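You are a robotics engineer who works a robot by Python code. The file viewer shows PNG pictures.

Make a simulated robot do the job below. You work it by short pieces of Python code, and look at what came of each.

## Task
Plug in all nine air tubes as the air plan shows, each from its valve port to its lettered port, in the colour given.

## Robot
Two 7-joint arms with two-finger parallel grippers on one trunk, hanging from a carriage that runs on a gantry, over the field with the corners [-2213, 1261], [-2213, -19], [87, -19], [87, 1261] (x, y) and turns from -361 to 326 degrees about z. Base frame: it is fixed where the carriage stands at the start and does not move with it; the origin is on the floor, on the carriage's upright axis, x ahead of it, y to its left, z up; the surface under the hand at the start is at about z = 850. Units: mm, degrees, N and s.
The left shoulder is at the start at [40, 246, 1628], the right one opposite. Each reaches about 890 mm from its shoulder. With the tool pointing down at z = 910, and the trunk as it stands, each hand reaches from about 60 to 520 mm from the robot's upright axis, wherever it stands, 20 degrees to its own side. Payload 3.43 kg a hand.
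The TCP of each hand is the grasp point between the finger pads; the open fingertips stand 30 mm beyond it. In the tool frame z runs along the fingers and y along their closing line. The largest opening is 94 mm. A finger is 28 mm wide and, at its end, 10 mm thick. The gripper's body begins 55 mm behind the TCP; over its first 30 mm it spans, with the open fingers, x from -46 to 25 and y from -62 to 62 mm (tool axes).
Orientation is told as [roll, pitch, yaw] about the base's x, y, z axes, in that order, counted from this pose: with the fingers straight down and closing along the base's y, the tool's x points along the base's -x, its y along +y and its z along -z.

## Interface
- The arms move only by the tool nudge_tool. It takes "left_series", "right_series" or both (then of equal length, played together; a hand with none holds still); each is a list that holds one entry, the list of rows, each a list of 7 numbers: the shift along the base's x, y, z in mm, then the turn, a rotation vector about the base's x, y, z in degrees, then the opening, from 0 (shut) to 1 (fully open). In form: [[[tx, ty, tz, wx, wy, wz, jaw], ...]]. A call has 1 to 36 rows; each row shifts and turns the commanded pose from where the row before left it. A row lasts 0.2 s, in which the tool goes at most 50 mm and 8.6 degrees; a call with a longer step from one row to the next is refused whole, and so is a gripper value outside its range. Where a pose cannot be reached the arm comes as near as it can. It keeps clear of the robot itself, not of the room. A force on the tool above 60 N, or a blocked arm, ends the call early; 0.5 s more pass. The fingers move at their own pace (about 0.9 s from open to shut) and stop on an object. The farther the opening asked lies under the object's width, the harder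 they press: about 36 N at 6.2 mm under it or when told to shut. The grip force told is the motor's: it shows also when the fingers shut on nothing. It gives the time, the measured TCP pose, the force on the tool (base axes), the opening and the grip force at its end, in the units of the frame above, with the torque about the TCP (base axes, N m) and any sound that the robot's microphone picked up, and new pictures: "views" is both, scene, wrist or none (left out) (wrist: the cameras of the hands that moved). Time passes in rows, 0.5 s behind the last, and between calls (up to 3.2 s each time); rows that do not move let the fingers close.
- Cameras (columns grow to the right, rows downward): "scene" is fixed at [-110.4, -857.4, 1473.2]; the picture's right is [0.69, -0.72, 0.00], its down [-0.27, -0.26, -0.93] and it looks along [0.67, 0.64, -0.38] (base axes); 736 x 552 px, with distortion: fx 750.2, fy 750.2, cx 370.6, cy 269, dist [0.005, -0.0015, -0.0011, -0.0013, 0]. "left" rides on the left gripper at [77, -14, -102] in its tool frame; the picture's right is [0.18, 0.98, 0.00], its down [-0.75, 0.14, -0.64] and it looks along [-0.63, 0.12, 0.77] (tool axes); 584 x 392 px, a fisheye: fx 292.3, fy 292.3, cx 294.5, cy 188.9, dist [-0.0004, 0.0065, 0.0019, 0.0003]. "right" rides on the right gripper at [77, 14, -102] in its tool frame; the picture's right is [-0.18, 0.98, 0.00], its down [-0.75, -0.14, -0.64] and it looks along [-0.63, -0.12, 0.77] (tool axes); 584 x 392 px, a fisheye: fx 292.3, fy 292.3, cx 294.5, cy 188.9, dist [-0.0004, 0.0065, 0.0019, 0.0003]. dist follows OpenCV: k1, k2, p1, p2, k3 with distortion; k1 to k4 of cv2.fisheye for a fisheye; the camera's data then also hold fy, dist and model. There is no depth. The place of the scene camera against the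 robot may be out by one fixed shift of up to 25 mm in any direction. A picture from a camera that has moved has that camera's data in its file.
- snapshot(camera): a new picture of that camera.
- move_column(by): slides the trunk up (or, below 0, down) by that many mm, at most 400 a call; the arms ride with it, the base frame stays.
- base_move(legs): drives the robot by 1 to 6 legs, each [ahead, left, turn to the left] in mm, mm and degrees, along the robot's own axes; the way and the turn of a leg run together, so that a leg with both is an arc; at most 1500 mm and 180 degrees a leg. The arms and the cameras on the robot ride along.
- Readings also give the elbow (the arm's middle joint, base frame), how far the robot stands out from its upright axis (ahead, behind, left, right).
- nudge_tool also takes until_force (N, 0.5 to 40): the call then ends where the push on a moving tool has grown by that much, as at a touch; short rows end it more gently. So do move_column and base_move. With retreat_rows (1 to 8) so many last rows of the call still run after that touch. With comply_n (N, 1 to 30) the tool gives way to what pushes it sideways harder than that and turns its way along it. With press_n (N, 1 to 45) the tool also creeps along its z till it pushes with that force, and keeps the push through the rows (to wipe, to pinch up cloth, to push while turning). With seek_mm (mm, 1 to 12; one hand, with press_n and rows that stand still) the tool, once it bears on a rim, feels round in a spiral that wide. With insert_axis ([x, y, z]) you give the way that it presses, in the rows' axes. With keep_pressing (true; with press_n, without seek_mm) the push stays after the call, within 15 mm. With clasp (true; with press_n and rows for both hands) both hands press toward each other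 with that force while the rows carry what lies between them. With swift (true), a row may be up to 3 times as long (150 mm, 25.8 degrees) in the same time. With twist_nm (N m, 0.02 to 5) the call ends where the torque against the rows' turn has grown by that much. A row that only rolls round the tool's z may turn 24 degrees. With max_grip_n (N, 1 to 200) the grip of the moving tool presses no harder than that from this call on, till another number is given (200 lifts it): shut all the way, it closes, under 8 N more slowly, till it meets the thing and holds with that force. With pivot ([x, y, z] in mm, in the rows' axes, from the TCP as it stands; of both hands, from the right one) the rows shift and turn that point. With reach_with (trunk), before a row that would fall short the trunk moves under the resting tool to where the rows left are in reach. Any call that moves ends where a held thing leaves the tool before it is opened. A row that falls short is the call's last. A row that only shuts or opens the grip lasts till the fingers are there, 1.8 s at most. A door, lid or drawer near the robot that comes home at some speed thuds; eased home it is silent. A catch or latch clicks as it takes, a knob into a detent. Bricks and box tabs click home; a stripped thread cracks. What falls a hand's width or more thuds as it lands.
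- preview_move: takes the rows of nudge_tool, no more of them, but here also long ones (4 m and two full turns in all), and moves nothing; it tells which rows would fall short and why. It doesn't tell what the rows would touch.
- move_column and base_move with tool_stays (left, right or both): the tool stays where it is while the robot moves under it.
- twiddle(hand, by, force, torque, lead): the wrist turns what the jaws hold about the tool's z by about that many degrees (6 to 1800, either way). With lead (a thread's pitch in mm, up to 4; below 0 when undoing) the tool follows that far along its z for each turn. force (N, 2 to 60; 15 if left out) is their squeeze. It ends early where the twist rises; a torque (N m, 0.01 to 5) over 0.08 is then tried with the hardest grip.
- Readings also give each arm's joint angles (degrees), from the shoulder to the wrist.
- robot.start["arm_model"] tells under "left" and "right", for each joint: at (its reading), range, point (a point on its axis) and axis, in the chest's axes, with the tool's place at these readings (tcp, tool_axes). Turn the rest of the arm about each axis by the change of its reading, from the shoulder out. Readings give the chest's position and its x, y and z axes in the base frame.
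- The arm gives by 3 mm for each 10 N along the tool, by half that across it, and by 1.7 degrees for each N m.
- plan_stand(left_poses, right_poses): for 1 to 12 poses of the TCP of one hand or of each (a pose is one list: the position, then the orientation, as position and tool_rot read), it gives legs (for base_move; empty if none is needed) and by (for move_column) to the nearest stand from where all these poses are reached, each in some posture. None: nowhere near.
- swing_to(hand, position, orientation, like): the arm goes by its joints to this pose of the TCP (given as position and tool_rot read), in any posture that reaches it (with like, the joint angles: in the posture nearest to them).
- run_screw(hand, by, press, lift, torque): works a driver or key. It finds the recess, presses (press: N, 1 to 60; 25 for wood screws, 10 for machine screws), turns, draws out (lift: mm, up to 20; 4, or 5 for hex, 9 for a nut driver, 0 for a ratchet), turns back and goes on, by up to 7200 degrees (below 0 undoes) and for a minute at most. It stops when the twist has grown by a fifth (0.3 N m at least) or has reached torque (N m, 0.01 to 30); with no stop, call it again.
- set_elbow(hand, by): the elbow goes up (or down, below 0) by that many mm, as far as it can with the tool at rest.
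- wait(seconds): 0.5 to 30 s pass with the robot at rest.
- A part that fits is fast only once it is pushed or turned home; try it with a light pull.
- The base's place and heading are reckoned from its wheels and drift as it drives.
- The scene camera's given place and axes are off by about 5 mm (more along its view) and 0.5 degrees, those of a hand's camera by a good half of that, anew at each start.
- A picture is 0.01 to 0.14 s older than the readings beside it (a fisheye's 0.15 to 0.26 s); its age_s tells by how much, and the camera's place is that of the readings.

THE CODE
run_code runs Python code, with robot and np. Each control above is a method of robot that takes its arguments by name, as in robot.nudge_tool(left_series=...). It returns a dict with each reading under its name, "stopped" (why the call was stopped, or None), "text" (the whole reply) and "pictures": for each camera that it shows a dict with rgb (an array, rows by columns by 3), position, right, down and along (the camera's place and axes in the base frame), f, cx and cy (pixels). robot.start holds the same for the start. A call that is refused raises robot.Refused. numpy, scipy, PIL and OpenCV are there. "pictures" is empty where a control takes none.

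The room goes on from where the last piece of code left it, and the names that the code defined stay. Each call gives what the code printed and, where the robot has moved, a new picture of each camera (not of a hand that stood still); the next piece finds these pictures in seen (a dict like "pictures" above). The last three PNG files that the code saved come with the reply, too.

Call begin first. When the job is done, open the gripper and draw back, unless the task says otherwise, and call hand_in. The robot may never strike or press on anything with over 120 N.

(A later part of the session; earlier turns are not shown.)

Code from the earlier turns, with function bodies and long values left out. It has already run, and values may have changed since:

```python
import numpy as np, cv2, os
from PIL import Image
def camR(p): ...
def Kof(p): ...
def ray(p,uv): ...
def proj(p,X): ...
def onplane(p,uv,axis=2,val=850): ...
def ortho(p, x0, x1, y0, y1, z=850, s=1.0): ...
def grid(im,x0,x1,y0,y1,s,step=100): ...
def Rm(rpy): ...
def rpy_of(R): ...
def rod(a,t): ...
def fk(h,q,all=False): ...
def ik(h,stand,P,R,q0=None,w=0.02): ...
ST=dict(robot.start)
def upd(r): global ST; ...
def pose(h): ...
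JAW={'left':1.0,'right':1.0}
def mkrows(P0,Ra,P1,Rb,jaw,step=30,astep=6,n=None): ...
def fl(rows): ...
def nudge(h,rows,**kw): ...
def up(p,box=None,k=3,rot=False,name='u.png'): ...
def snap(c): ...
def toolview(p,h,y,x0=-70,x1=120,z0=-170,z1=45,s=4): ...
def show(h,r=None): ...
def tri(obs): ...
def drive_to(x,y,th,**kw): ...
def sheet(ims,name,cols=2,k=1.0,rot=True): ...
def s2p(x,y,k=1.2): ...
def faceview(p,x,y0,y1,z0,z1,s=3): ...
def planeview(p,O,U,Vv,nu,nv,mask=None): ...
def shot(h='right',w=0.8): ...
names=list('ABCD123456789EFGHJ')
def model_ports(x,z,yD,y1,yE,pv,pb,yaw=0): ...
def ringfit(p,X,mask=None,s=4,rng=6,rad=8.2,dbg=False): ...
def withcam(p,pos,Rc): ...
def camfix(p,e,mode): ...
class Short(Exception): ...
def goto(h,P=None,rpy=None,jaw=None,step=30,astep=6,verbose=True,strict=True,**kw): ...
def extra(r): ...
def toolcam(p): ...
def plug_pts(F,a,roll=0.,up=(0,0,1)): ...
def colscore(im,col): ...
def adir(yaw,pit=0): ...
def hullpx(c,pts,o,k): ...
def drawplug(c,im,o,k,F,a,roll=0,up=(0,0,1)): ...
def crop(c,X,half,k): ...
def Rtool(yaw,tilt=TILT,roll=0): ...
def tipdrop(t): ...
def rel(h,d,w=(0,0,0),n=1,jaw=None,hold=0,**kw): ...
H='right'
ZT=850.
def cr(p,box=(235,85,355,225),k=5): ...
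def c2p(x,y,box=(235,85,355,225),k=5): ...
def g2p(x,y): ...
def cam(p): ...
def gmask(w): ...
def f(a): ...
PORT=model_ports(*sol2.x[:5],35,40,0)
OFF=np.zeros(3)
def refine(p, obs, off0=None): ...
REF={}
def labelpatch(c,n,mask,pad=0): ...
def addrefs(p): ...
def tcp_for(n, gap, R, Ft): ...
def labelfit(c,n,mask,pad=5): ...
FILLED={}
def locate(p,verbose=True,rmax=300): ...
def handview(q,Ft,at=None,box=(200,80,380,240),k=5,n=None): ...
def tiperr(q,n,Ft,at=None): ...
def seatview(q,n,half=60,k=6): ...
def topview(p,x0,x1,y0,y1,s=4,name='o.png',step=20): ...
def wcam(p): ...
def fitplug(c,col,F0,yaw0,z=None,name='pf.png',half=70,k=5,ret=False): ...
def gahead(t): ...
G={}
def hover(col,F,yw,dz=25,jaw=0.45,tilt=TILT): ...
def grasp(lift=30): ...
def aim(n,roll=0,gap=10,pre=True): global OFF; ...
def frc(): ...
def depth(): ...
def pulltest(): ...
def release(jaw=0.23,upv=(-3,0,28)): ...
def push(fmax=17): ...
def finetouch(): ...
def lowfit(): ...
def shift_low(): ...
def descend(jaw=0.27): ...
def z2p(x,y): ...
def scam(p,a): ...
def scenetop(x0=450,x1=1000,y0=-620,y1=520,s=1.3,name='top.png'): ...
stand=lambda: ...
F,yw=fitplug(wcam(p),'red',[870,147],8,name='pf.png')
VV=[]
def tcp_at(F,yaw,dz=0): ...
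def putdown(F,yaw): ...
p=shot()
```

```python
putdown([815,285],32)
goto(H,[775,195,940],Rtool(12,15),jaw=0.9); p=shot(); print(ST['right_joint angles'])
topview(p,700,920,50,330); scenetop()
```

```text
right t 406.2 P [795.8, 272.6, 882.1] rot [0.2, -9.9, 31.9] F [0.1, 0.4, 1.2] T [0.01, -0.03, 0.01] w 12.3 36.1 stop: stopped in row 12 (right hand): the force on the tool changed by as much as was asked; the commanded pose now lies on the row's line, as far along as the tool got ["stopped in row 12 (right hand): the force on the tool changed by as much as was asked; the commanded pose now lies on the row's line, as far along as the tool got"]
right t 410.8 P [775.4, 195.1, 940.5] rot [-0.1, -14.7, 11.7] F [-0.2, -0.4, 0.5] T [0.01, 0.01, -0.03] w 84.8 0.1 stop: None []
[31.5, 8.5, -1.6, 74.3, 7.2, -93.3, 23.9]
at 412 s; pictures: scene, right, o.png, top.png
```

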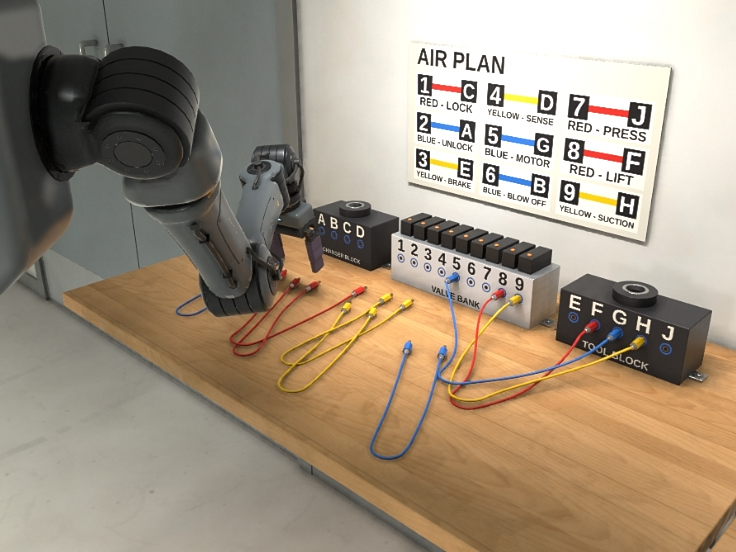

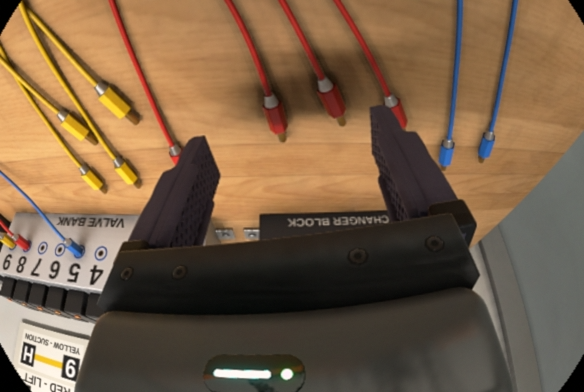

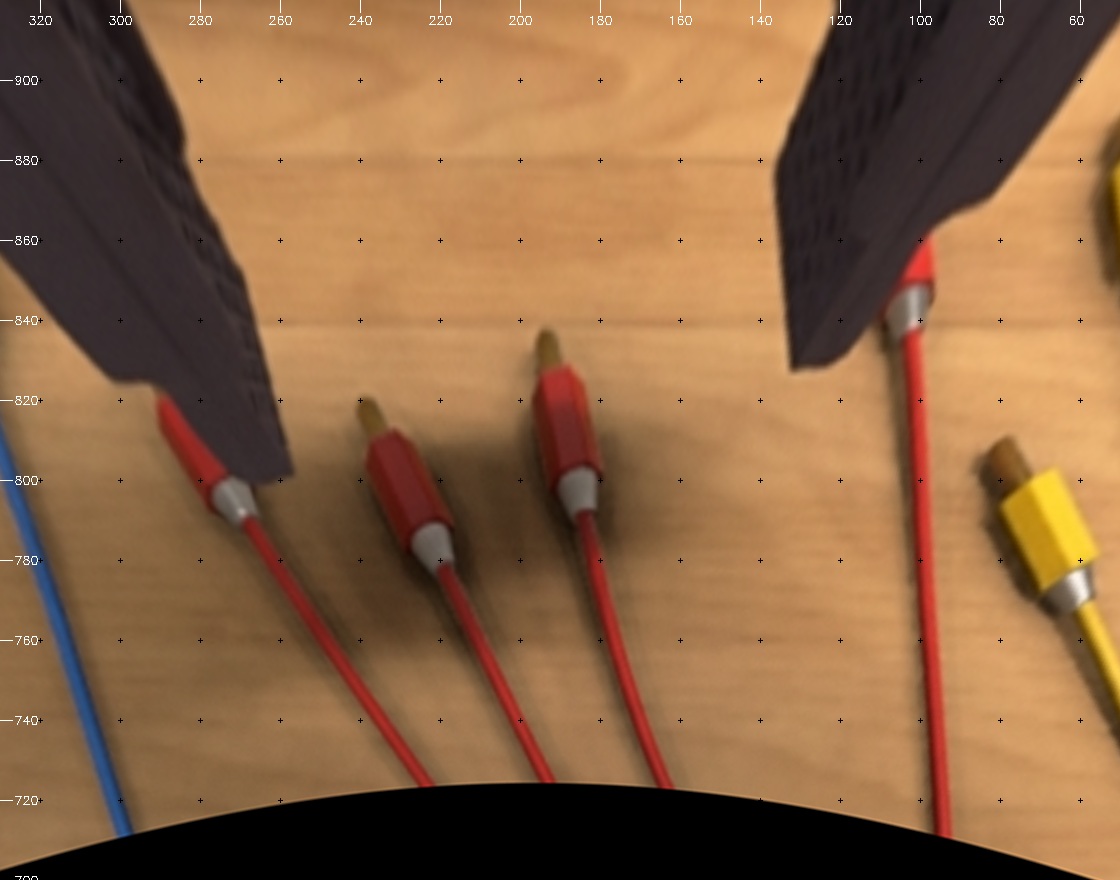

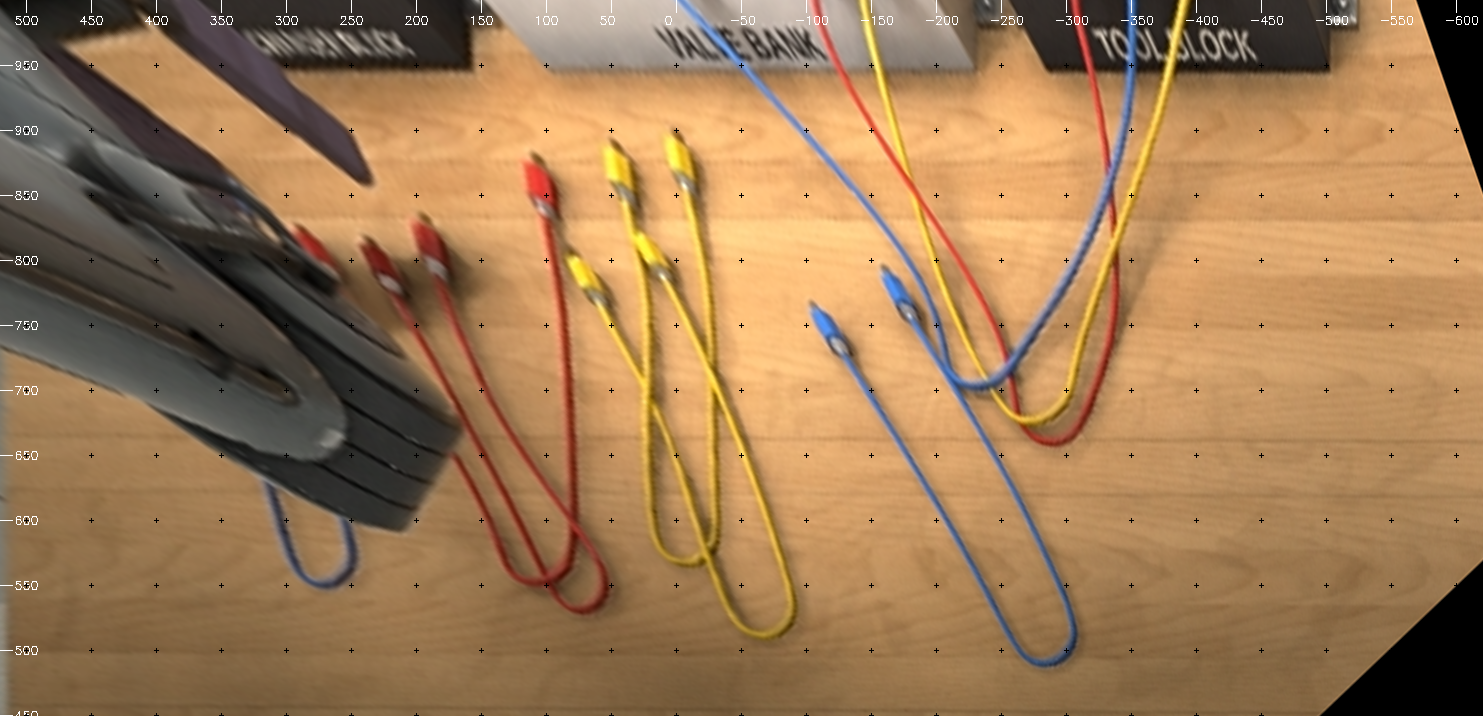

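```python
F,yw=fitplug(wcam(p),'red',[823,191],11,name=None); print(F,yw)
hover('red',F,yw); descend()
```

```text
[823.00893733 191.1377031  856.        ] 12.165740159868609
right t 412.8 P [798.7, 187.0, 905.7] rot [0.0, -10.3, 12.3] F [-0.2, 0.1, -0.5] T [-0.01, 0.0, -0.03] w 42.6 0.0 stop: None []
hover fit [820.  191.5 856. ] 12.2 [35.9, 7.9, 3.5, 62.1, 5.0, -89.2, 20.7]
mid fit [821.1 190.6 856. ] 12.0 corr [0.7 0.3 0. ]
table at 849.6 by picture 850.1 [0.1, -1.0, -0.3]
low fit rel [ 21.2  -0.3 -26. ] -0.9
table at 849.4 by picture 849.8 [0.3, -0.4, 0.1]
low fit rel [ 22.1   0.4 -26. ] 0.1
at 423 s; pictures: scene, right, c.png
```

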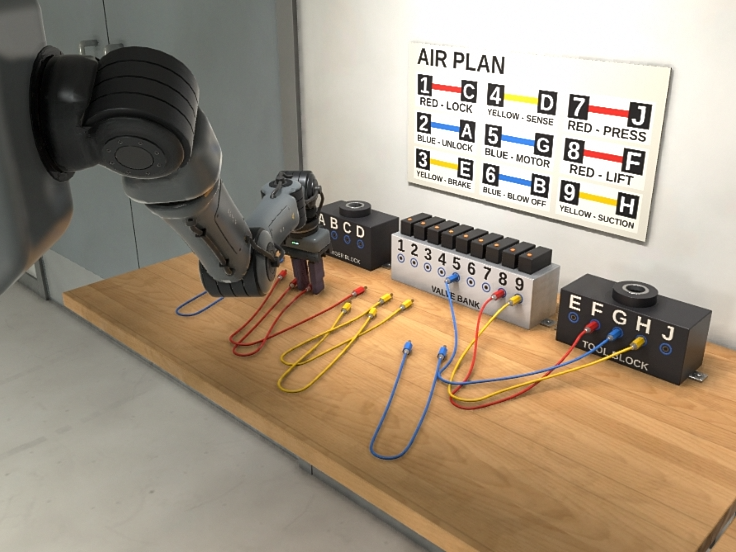

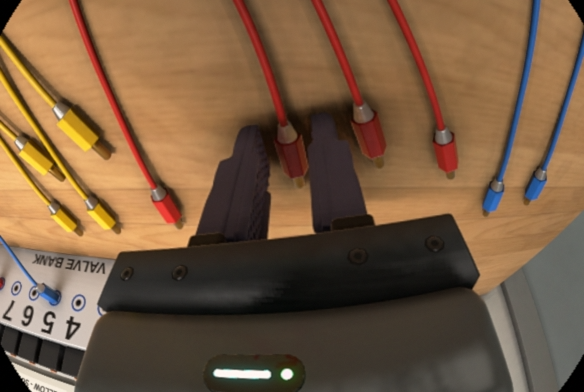

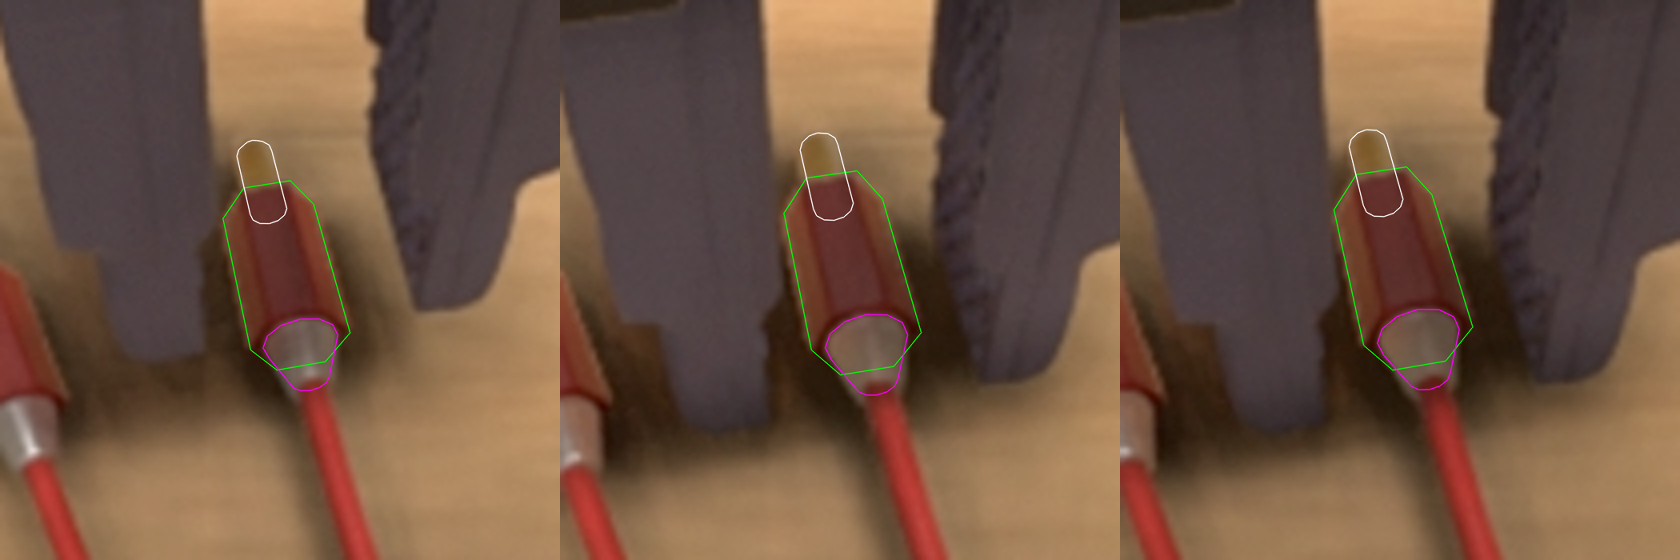

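```python
grasp(40)
goto(H,tcp_at([800,170],10,110),Rtool(10,25),step=12)
goto(H,tcp_at([810,40],-3,100),Rtool(-3,22),step=12)
goto(H,tcp_at([835,25],-5,55),Rtool(-5,12),step=12)
p=shot()
```

```text
grip 12.4 35.9
right t 425.4 P [798.4, 187.2, 922.2] rot [0.3, -9.7, 12.3] F [0.4, 0.6, 0.6] T [0.04, 0.02, -0.02] w 12.4 35.8 stop: None []
right t 428.0 P [777.9, 165.3, 992.3] rot [-0.3, -24.9, 10.1] F [0.3, 0.4, 0.0] T [-0.02, 0.02, 0.0] w 12.4 36.2 stop: None []
right t 430.6 P [786.7, 41.2, 982.0] rot [0.0, -21.8, -3.1] F [0.5, 0.1, 0.0] T [-0.02, 0.02, 0.01] w 12.4 35.7 stop: None []
right t 432.0 P [814.5, 26.4, 936.4] rot [-0.1, -12.9, -5.1] F [0.0, -0.3, 0.4] T [0.02, -0.03, -0.01] w 12.4 36.0 stop: None []
at 433 s; pictures: scene, right, h.png
```

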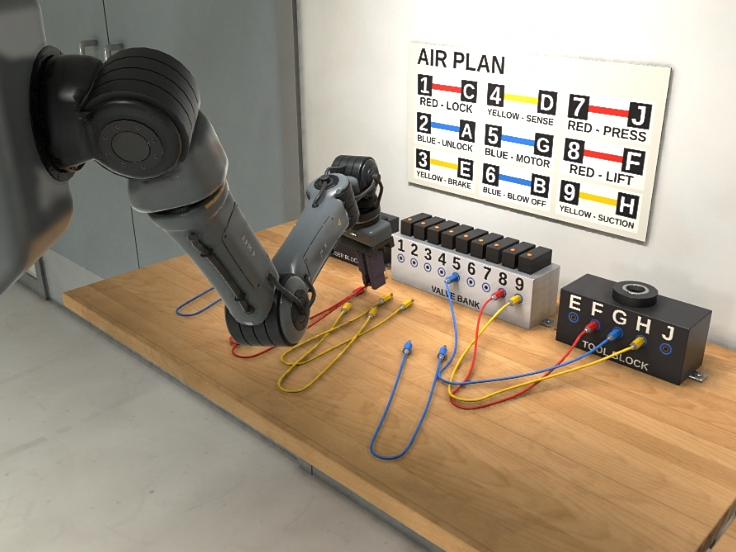

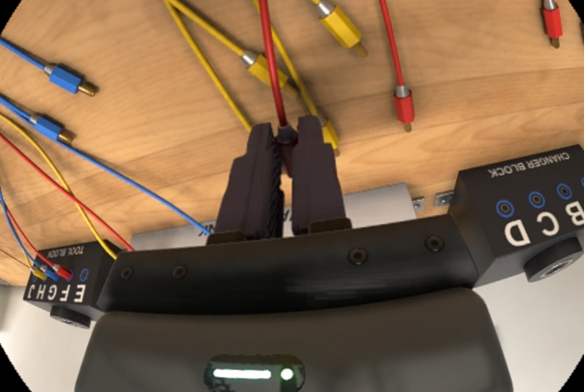

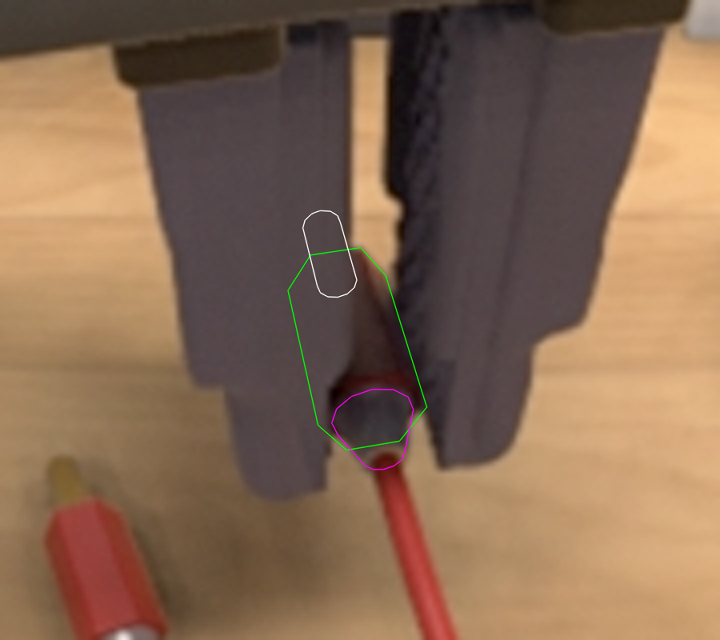

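```python
def locate(p,verbose=True,rmax=300):
    mask0=gmask(p['w']); q=dict(p); q['P']=p['P']+OFF
    for it in range(2):
        c=cam(q); obs=[]; mask=mask0.copy()
        for n in FILLED:
            if np.linalg.norm(PORT[n]-c['position'])>rmax+50: continue
            an=np.radians(np.arange(12)*30); cir=np.c_[0*an,np.cos(an),np.sin(an)]*(7.3 if it else 7.0)
            cv2.fillConvexPoly(mask,cv2.convexHull((proj(c,np.r_[PORT[n]+cir,PORT[n]+cir-[28,0,0]])*16).round().astype(np.int32)),0,8,4)
        for n in names:
            if np.linalg.norm(PORT[n]-c['position'])>rmax: continue
            if n not in FILLED:
                Xf,sc,vis=ringfit(c,PORT[n],mask,rng=7 if it==0 else 2.5)
                if Xf is not None and sc>0.75 and vis>0.55: obs.append((PORT[n],proj(c,Xf)[0],'o'+n))
            elif FILLED[n]!='blue':
                Xf,sc,vis=ringfit(c,PORT[n],mask if it else mask0,rng=5 if it==0 else 2)
                if Xf is not None and sc>(0.8 if it else 0.55) and vis>0.35: obs.append((PORT[n],proj(c,Xf)[0],'f'+n))
            if n in REF:
                d,sc,vis=labelfit(c,n,mask,7 if it==0 else 3)
                X=PORT[n]+[0,0,22]
                if d is not None and sc>0.88 and vis>0.42: obs.append((X,proj(c,X+d)[0],'L'+n))
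        if len(obs)<2: print('locate: too few',[o[2] for o in obs]); return None
        q,a,res=refine(p,obs)
        if res.max()>0.7 and len(obs)>3:
            obs=[o for o,r in zip(obs,res) if r<max(0.7,np.median(res))]; q,a,res=refine(p,obs)
    if verbose: print('locate',np.round(a,2),' '.join(f'{o[2]}:{r:.1f}' for o,r in zip(obs,res)))
    q['a']=a; q['n']=len(obs)
    return q
q=locate(G['q'])
def reach(n,rolls=(0,10,18)):
    for roll in rolls:
        R=Rtool(0,G['tilt'],roll); P=PORT[n]+[8,0,0]-R@G['Ft']-OFF
        q_,e_=ik('right',stand(),P,R,np.array(ST['right_joint angles'])); print(n,roll,np.round(q_),round(e_,1))
reach('1')
```

```text
locate [-0.   -0.07  0.01  0.    0.    0.04] oE:0.1 LE:0.1 fF:0.3 LF:0.1 LG:0.1 LJ:0.1
1 0 [ 60.  21.   8.  22.   3. -74.  20.] 0.1
1 10 [ 53.  19.  23.  34.   1. -76.  15.] 0.0
1 18 [ 51.  18.  34.  38.  -1. -76.  11.] 0.0
at 433 s; pictures: none, as the robot has not moved
```

```python
goto(H,[875,60,945],Rtool(0,10,5),step=10)
aim('1',roll=5); push(); pulltest(); release(upv=rod([1,0,0],np.radians(5))@[-3,0,28])
goto(H,[830,100,950],Rtool(3,15),jaw=0.9); p=shot()
topview(p,740,960,-40,280); scenetop()
```

```text
right t 434.6 P [873.8, 60.4, 946.6] rot [5.0, -10.2, -0.9] F [0.5, -1.1, 0.0] T [0.01, -0.01, -0.01] w 12.4 36.1 stop: None []
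locate [-0.08 -0.48  0.15  0.03 -0.02  0.09] oA:0.2 oB:0.1 LB:0.1 oC:0.0 LC:0.1 oD:0.0 LD:0.1 o3:0.2 o4:0.1 o6:0.1 L6:0.1 o7:0.1 L7:0.1
 tip [-10.18   0.51  -0.03] dw [ 0.2  0.2 -0.5] [0.2, 0.1, -1.1]
 tip [-3.97 -0.33  0.13] dw [ 0.3  0.2 -0. ] [-0.9, 1.0, 0.5]
1.0:[-1.0, 0.3, -0.1] | 2.5:[-1.1, 0.1, -0.6] | 4.0:[-1.0, 0.3, 1.6] | 5.5:[-4.7, 0.7, 1.2] | 7.0:[-3.3, 0.0, 0.9] | 8.5:[-4.7, -0.4, 0.5] | 10.0:[-7.1, -1.7, 3.1] | 11.5:[-7.2, -0.5, 3.9] | 13.0:[-10.3, -1.7, 4.5] | 14.5:[-9.0, 0.1, 4.4] | 16.0:[-8.5, -1.8, 1.4] | 17.5:[-8.2, -1.5, 2.3]['heard: snap'] | 19.0:[-14.4, -1.8, 5.1] | 20.5:[-19.8, -2.7, 8.9]
snap True depth [13.74  0.3  -0.41]
pull [ 4.9  2.5 -4.5] depth [13.68  0.25 -0.27]
rest [ 0.   1.8 -2.4]
open force [ 0.4  0.4 -0.2]
right t 465.2 P [828.7, 100.0, 948.5] rot [-0.2, -15.4, 3.1] F [0.5, 0.5, 0.4] T [-0.01, 0.01, 0.01] w 84.5 0.0 stop: None []
at 466 s; pictures: scene, right, s.png, o.png, top.png
```

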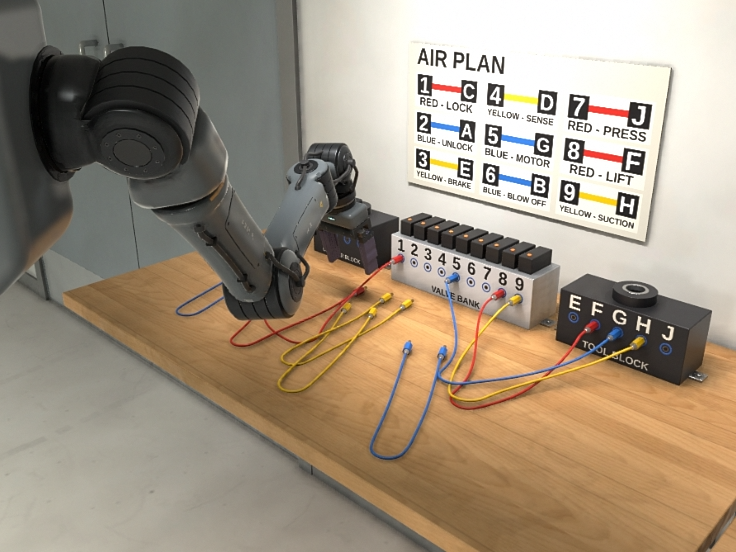

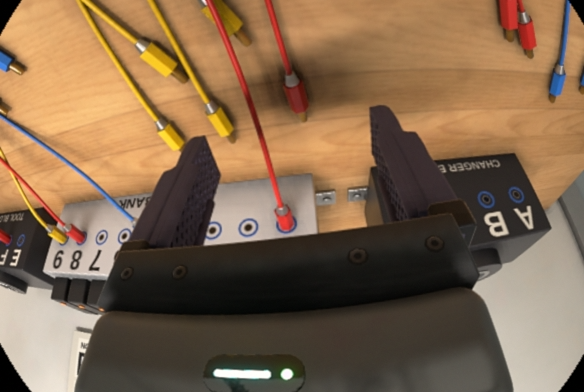

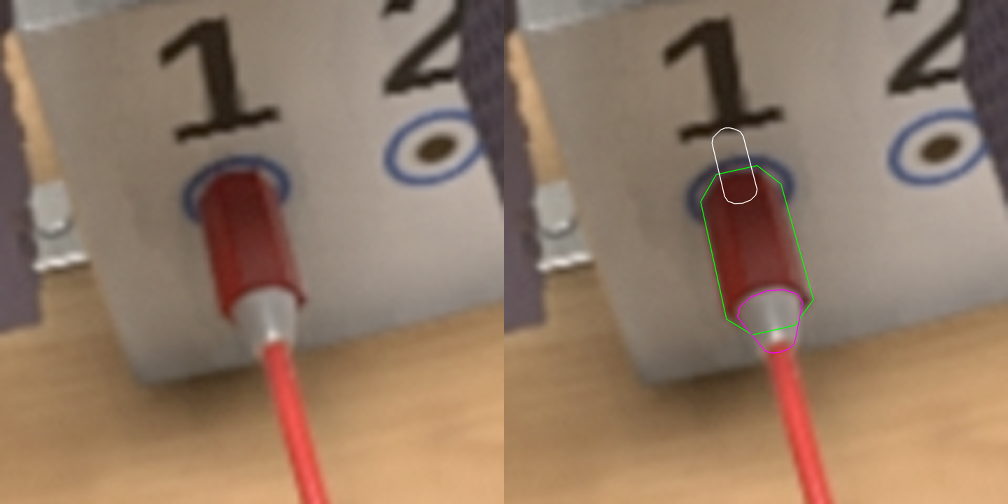

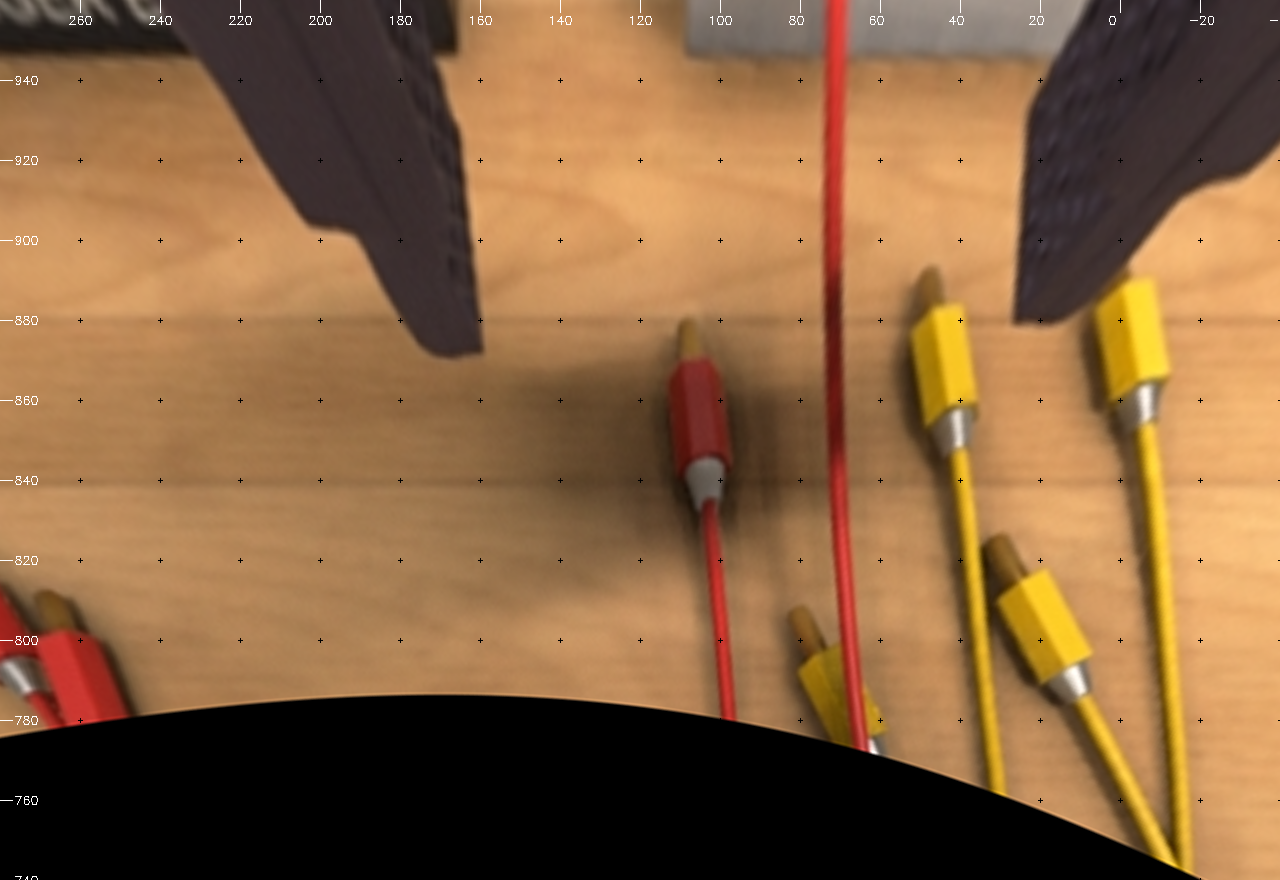

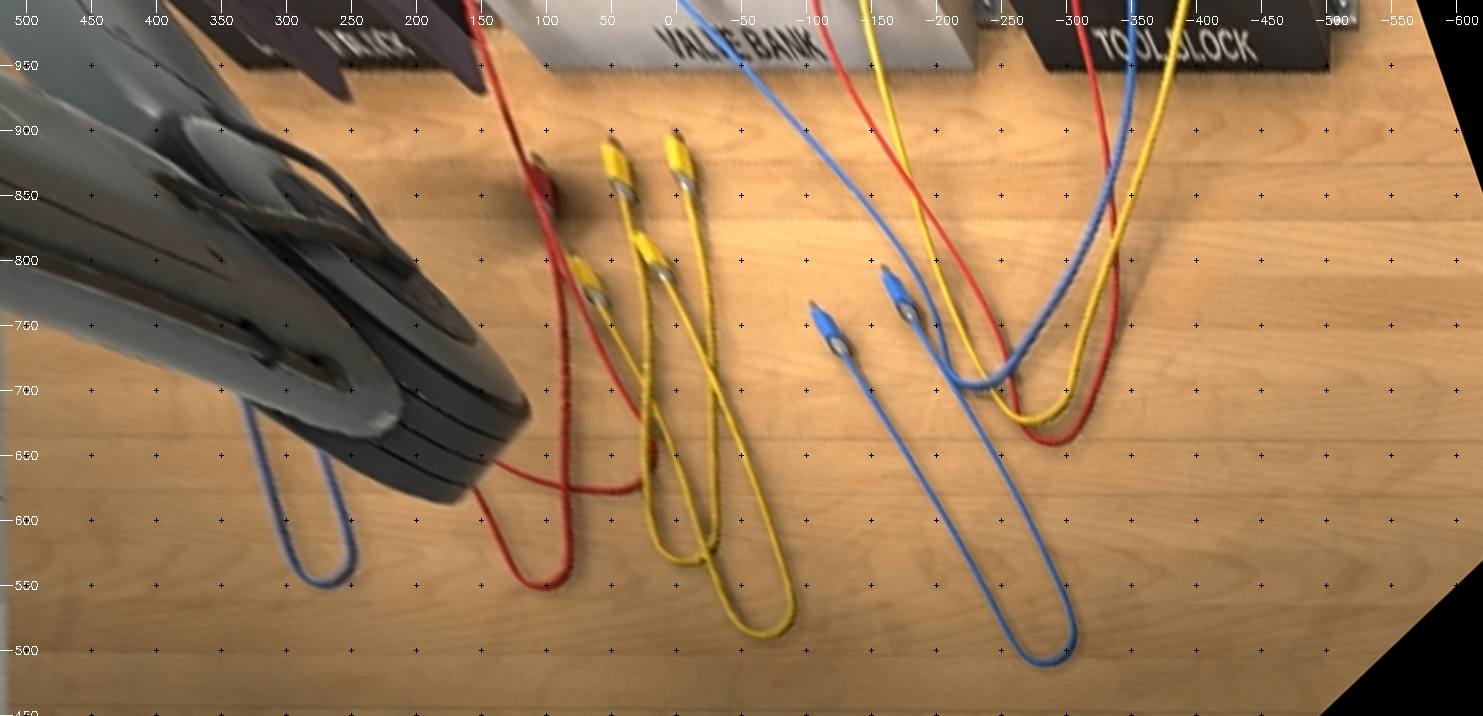

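```python
goto(H,[745,240,935],Rtool(25,13),jaw=1.0); p=shot(); print(ST['right_joint angles'])
topview(p,660,900,120,400); scenetop()
```

```text
right t 467.6 P [744.1, 240.1, 935.9] rot [-0.2, -12.8, 24.7] F [1.0, -0.4, 0.0] T [0.0, -0.02, 0.02] w 94.0 0.1 stop: None []
[33.4, 4.2, -2.4, 71.5, 5.7, -92.9, 15.1]
at 468 s; pictures: scene, right, o.png, top.png
```

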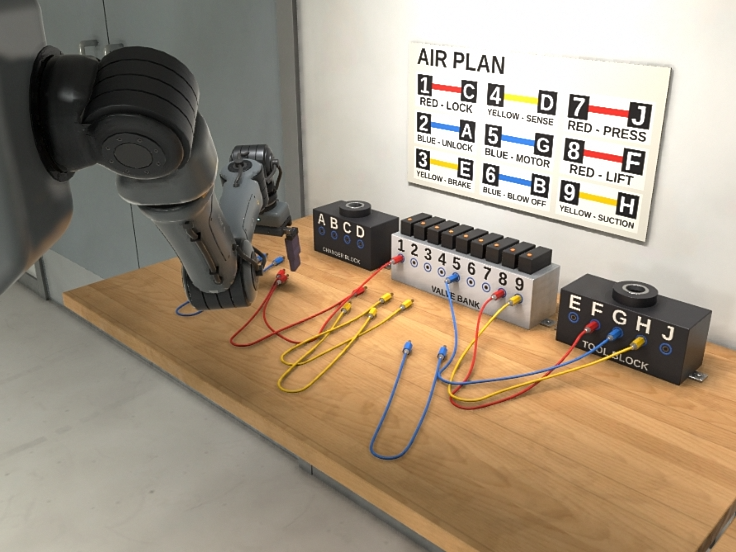

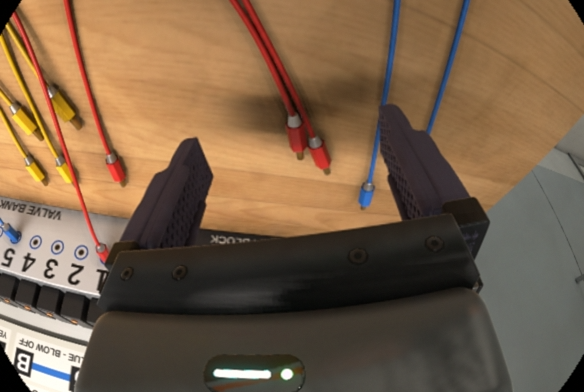

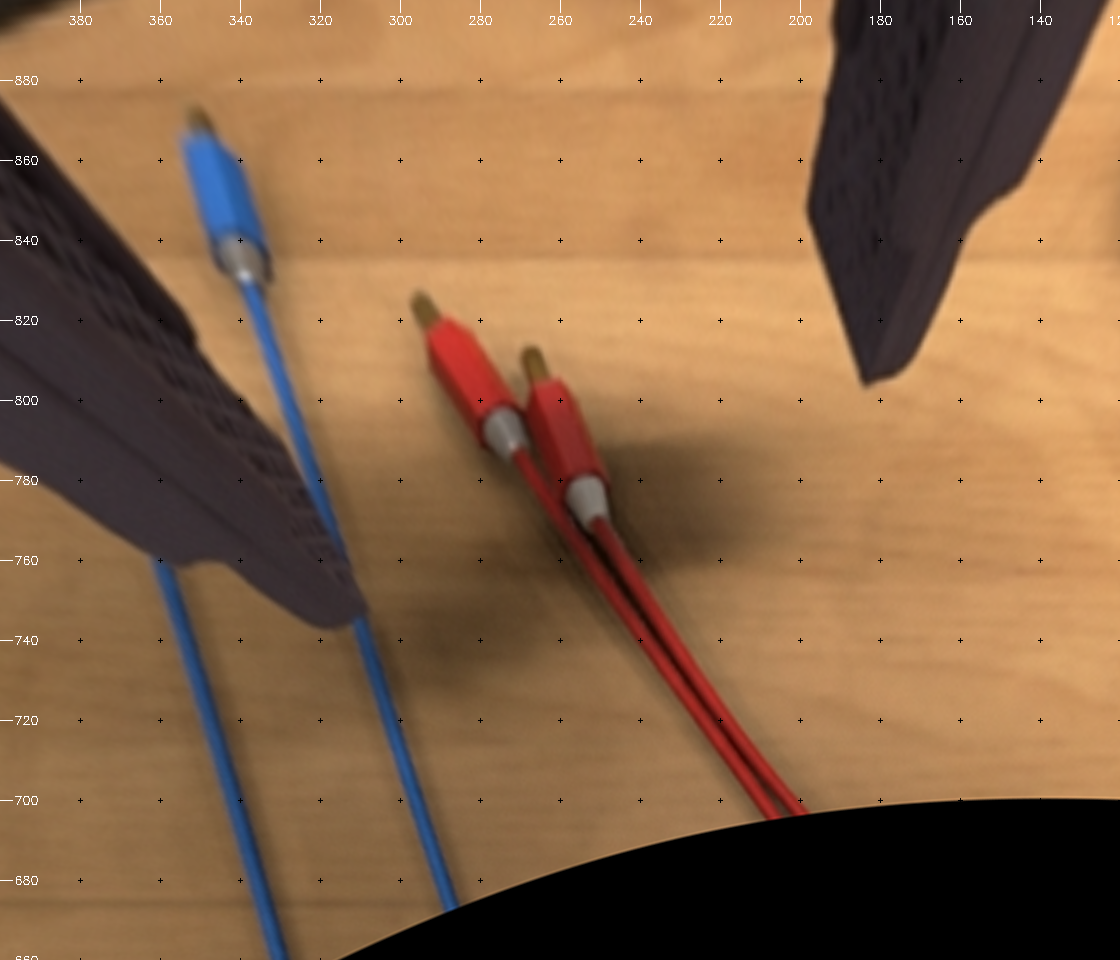

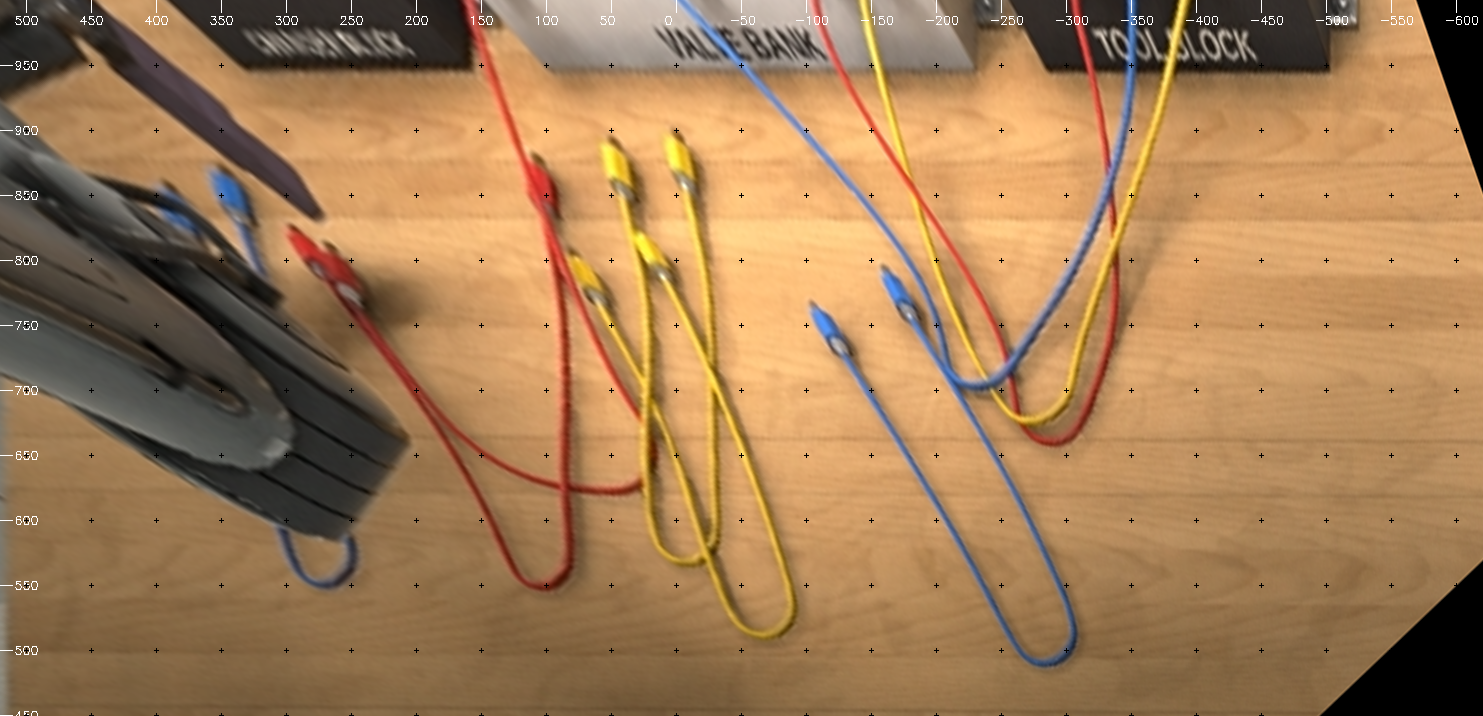

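```python
goto(H,[820,130,950],Rtool(8,14),jaw=0.3); p=shot()
F,yw=fitplug(wcam(p),'red',[868,107],7,name='pf.png'); print(F,yw)
hover('red',F,yw,jaw=0.25); descend(jaw=0.23)
```

```text
right t 469.8 P [821.3, 128.1, 950.9] rot [0.1, -13.8, 8.4] F [0.0, 0.5, 0.2] T [-0.01, -0.03, 0.02] w 28.1 0.0 stop: None []
[868.05441024 105.7984553  856.        ] 6.199681748774035
right t 471.7 P [845.5, 104.0, 905.9] rot [-0.1, -10.4, 5.9] F [1.1, 0.4, -0.2] T [0.01, -0.01, 0.02] w 23.3 0.0 stop: None []
hover fit [866.7 106.8 856. ] 7.5 [34.5, 12.6, 10.5, 62.4, 8.2, -89.2, 15.3]
mid fit [866.3 106.7 856. ] 8.3 corr [0.1 0.3 0. ]
table at 849.6 by picture 849.9 [0.4, -0.1, -0.2]
low fit rel [ 22.2  -2.6 -26. ] -3.3
table at 850.1 by picture 849.9 [0.2, 0.3, -0.2]
low fit rel [ 21.9   1.2 -26. ] -1.6
at 483 s; pictures: scene, right, pf.png, c.png
```

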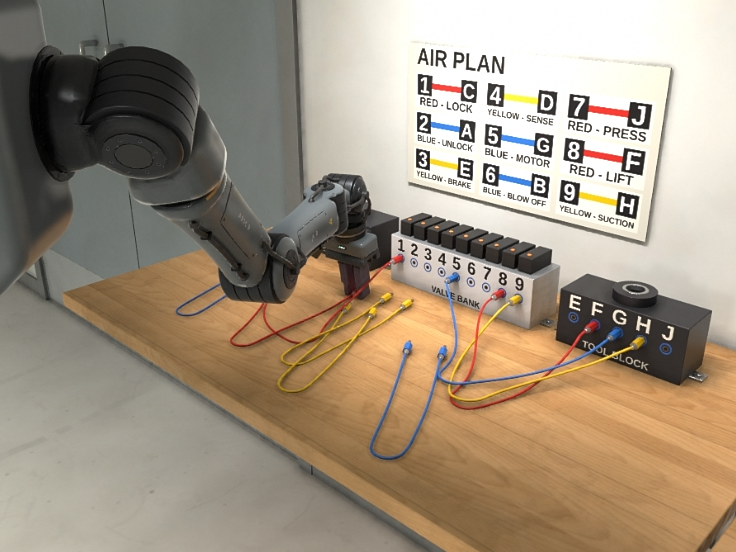

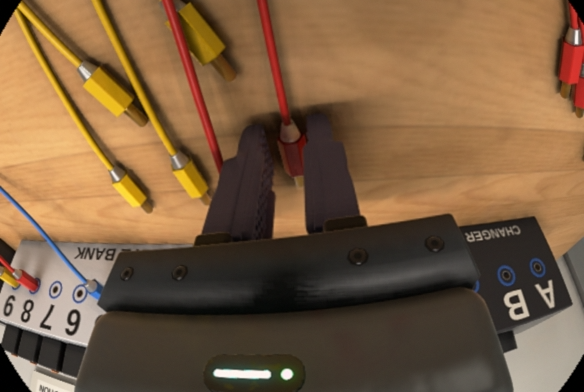

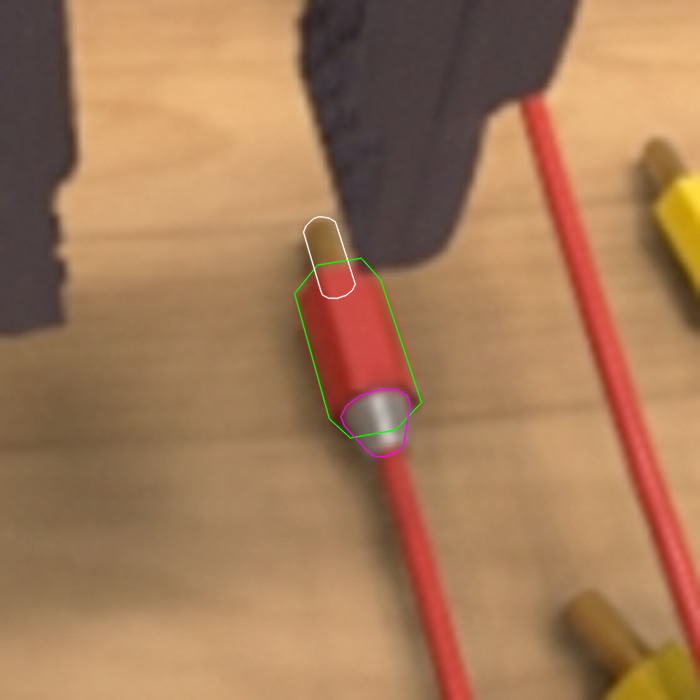

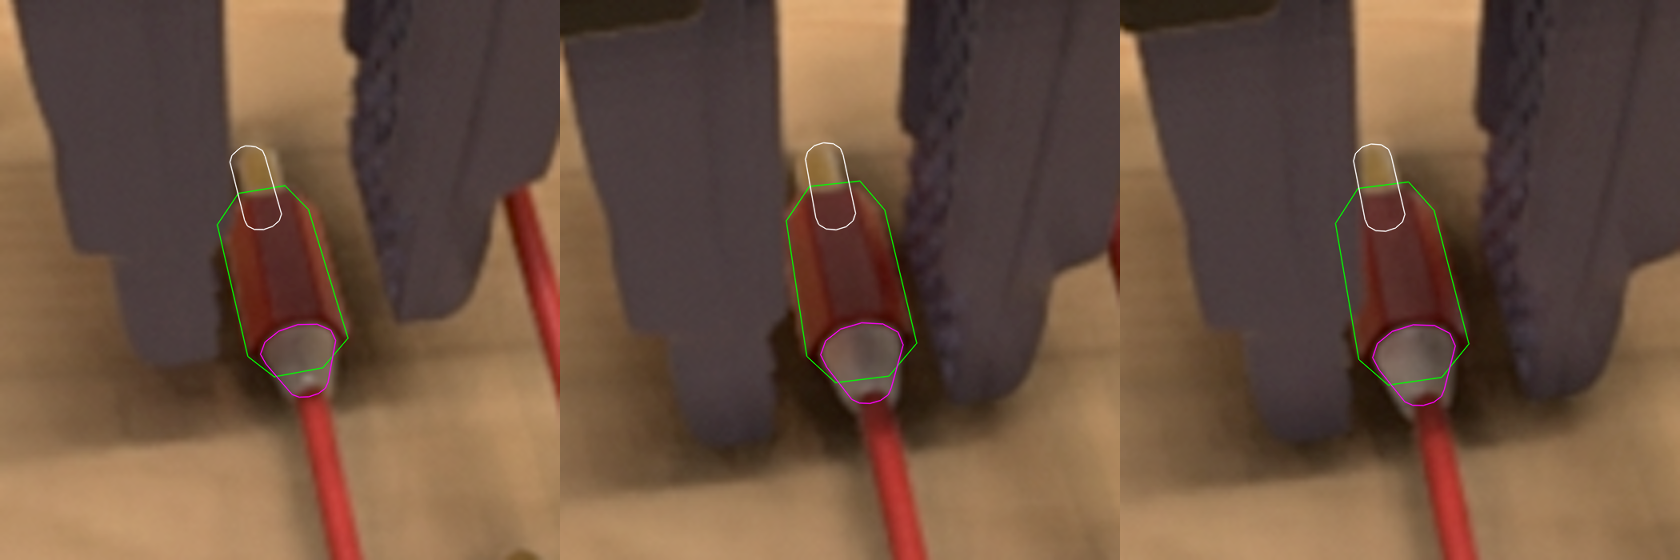

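```python
def path(wps,step=12,preview=False,**kw):
    P0,Ra=pose(H); rows=[]
    for P,R in wps:
        rows+=mkrows(P0,Ra,P,R,JAW[H],40 if preview else step,8 if preview else 5); P0,Ra=np.array(P,float),R
    if preview:
        print(robot.preview_move(right_series=fl(rows))['text']); return
    for i in range(0,len(rows),36):
        r=nudge(H,rows[i:i+36],**kw)
        if r['stopped'] or 'out of reach' in r['text']: show(H); raise Short('path')
    show(H)
grasp(45)
wps=[(tcp_at([850,100],5,85),Rtool(5,20)),(tcp_at([830,20],-12,85),Rtool(-12,22)),(tcp_at([770,-70],-38,65),Rtool(-38,22)),(tcp_at([660,-130],-62,35),Rtool(-62,12))]
path(wps+[(tcp_at([660,-130],-62,0),Rtool(-62,10))],preview=True)
```

```text
grip 12.6 35.6
right t 484.6 P [845.1, 103.1, 929.1] rot [-0.2, -9.7, 7.7] F [0.1, -0.3, 0.0] T [0.01, -0.02, 0.02] w 12.6 36.3 stop: None []
every row is in reach
at 485 s; pictures: scene, right, h.png
```

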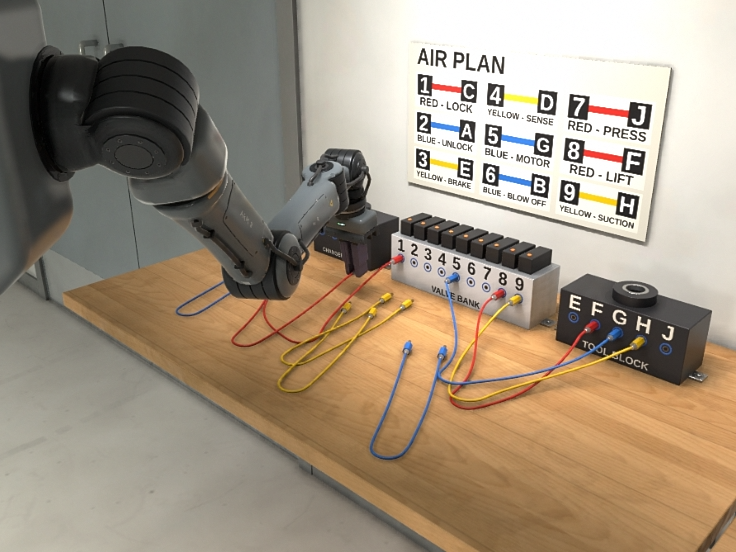

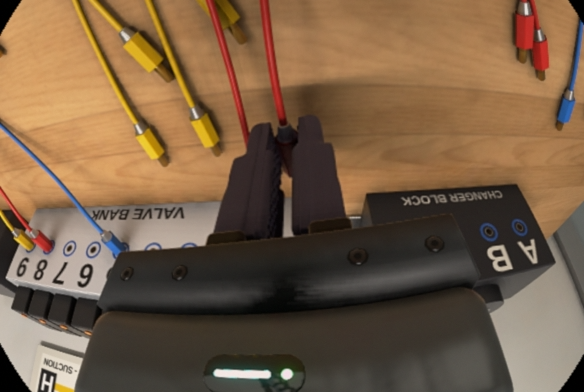

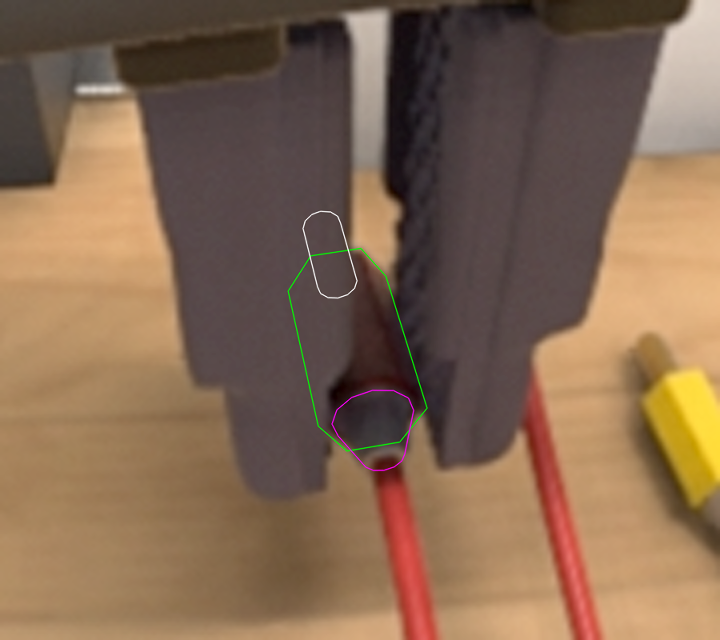

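```python
path(wps); p=shot()
```

```text
right t 492.1 P [649.7, -111.4, 915.0] rot [0.2, -12.0, -62.1] F [0.0, 0.6, 0.7] T [-0.01, 0.0, -0.04] w 12.6 36.8 stop: None []
at 493 s; pictures: scene, right
```

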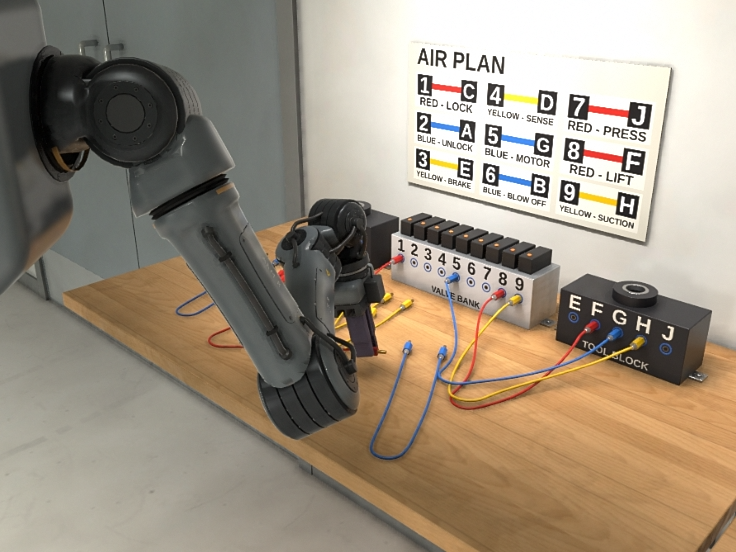

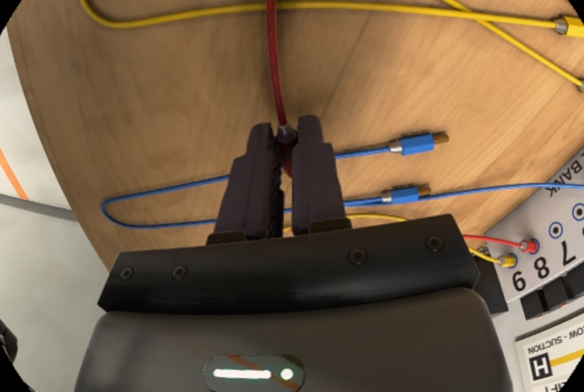

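```python
putdown([660,-130],-62)
path([(np.array([720,-40,935.]),Rtool(-30,20)),(np.array([760,120,965.]),Rtool(5,22)),(np.array([745,240,935.]),Rtool(25,13))],step=25)
rel(H,[0,0,0],jaw=1.0); p=shot()
topview(p,660,900,120,400); scenetop()
```

```text
right t 496.8 P [649.8, -109.2, 881.9] rot [-0.1, -10.1, -62.0] F [0.6, -0.4, 0.1] T [-0.01, -0.04, 0.0] w 12.6 36.0 stop: stopped in row 12 (right hand): the force on the tool changed by as much as was asked; the commanded pose now lies on the row's line, as far along as the tool got ["stopped in row 12 (right hand): the force on the tool changed by as much as was asked; the commanded pose now lies on the row's line, as far along as the tool got"]
right t 504.6 P [745.4, 237.8, 934.9] rot [0.3, -12.8, 25.0] F [-0.5, 0.8, -0.6] T [-0.04, 0.0, 0.01] w 23.6 0.1 stop: None []
at 507 s; pictures: scene, right, o.png, top.png
```

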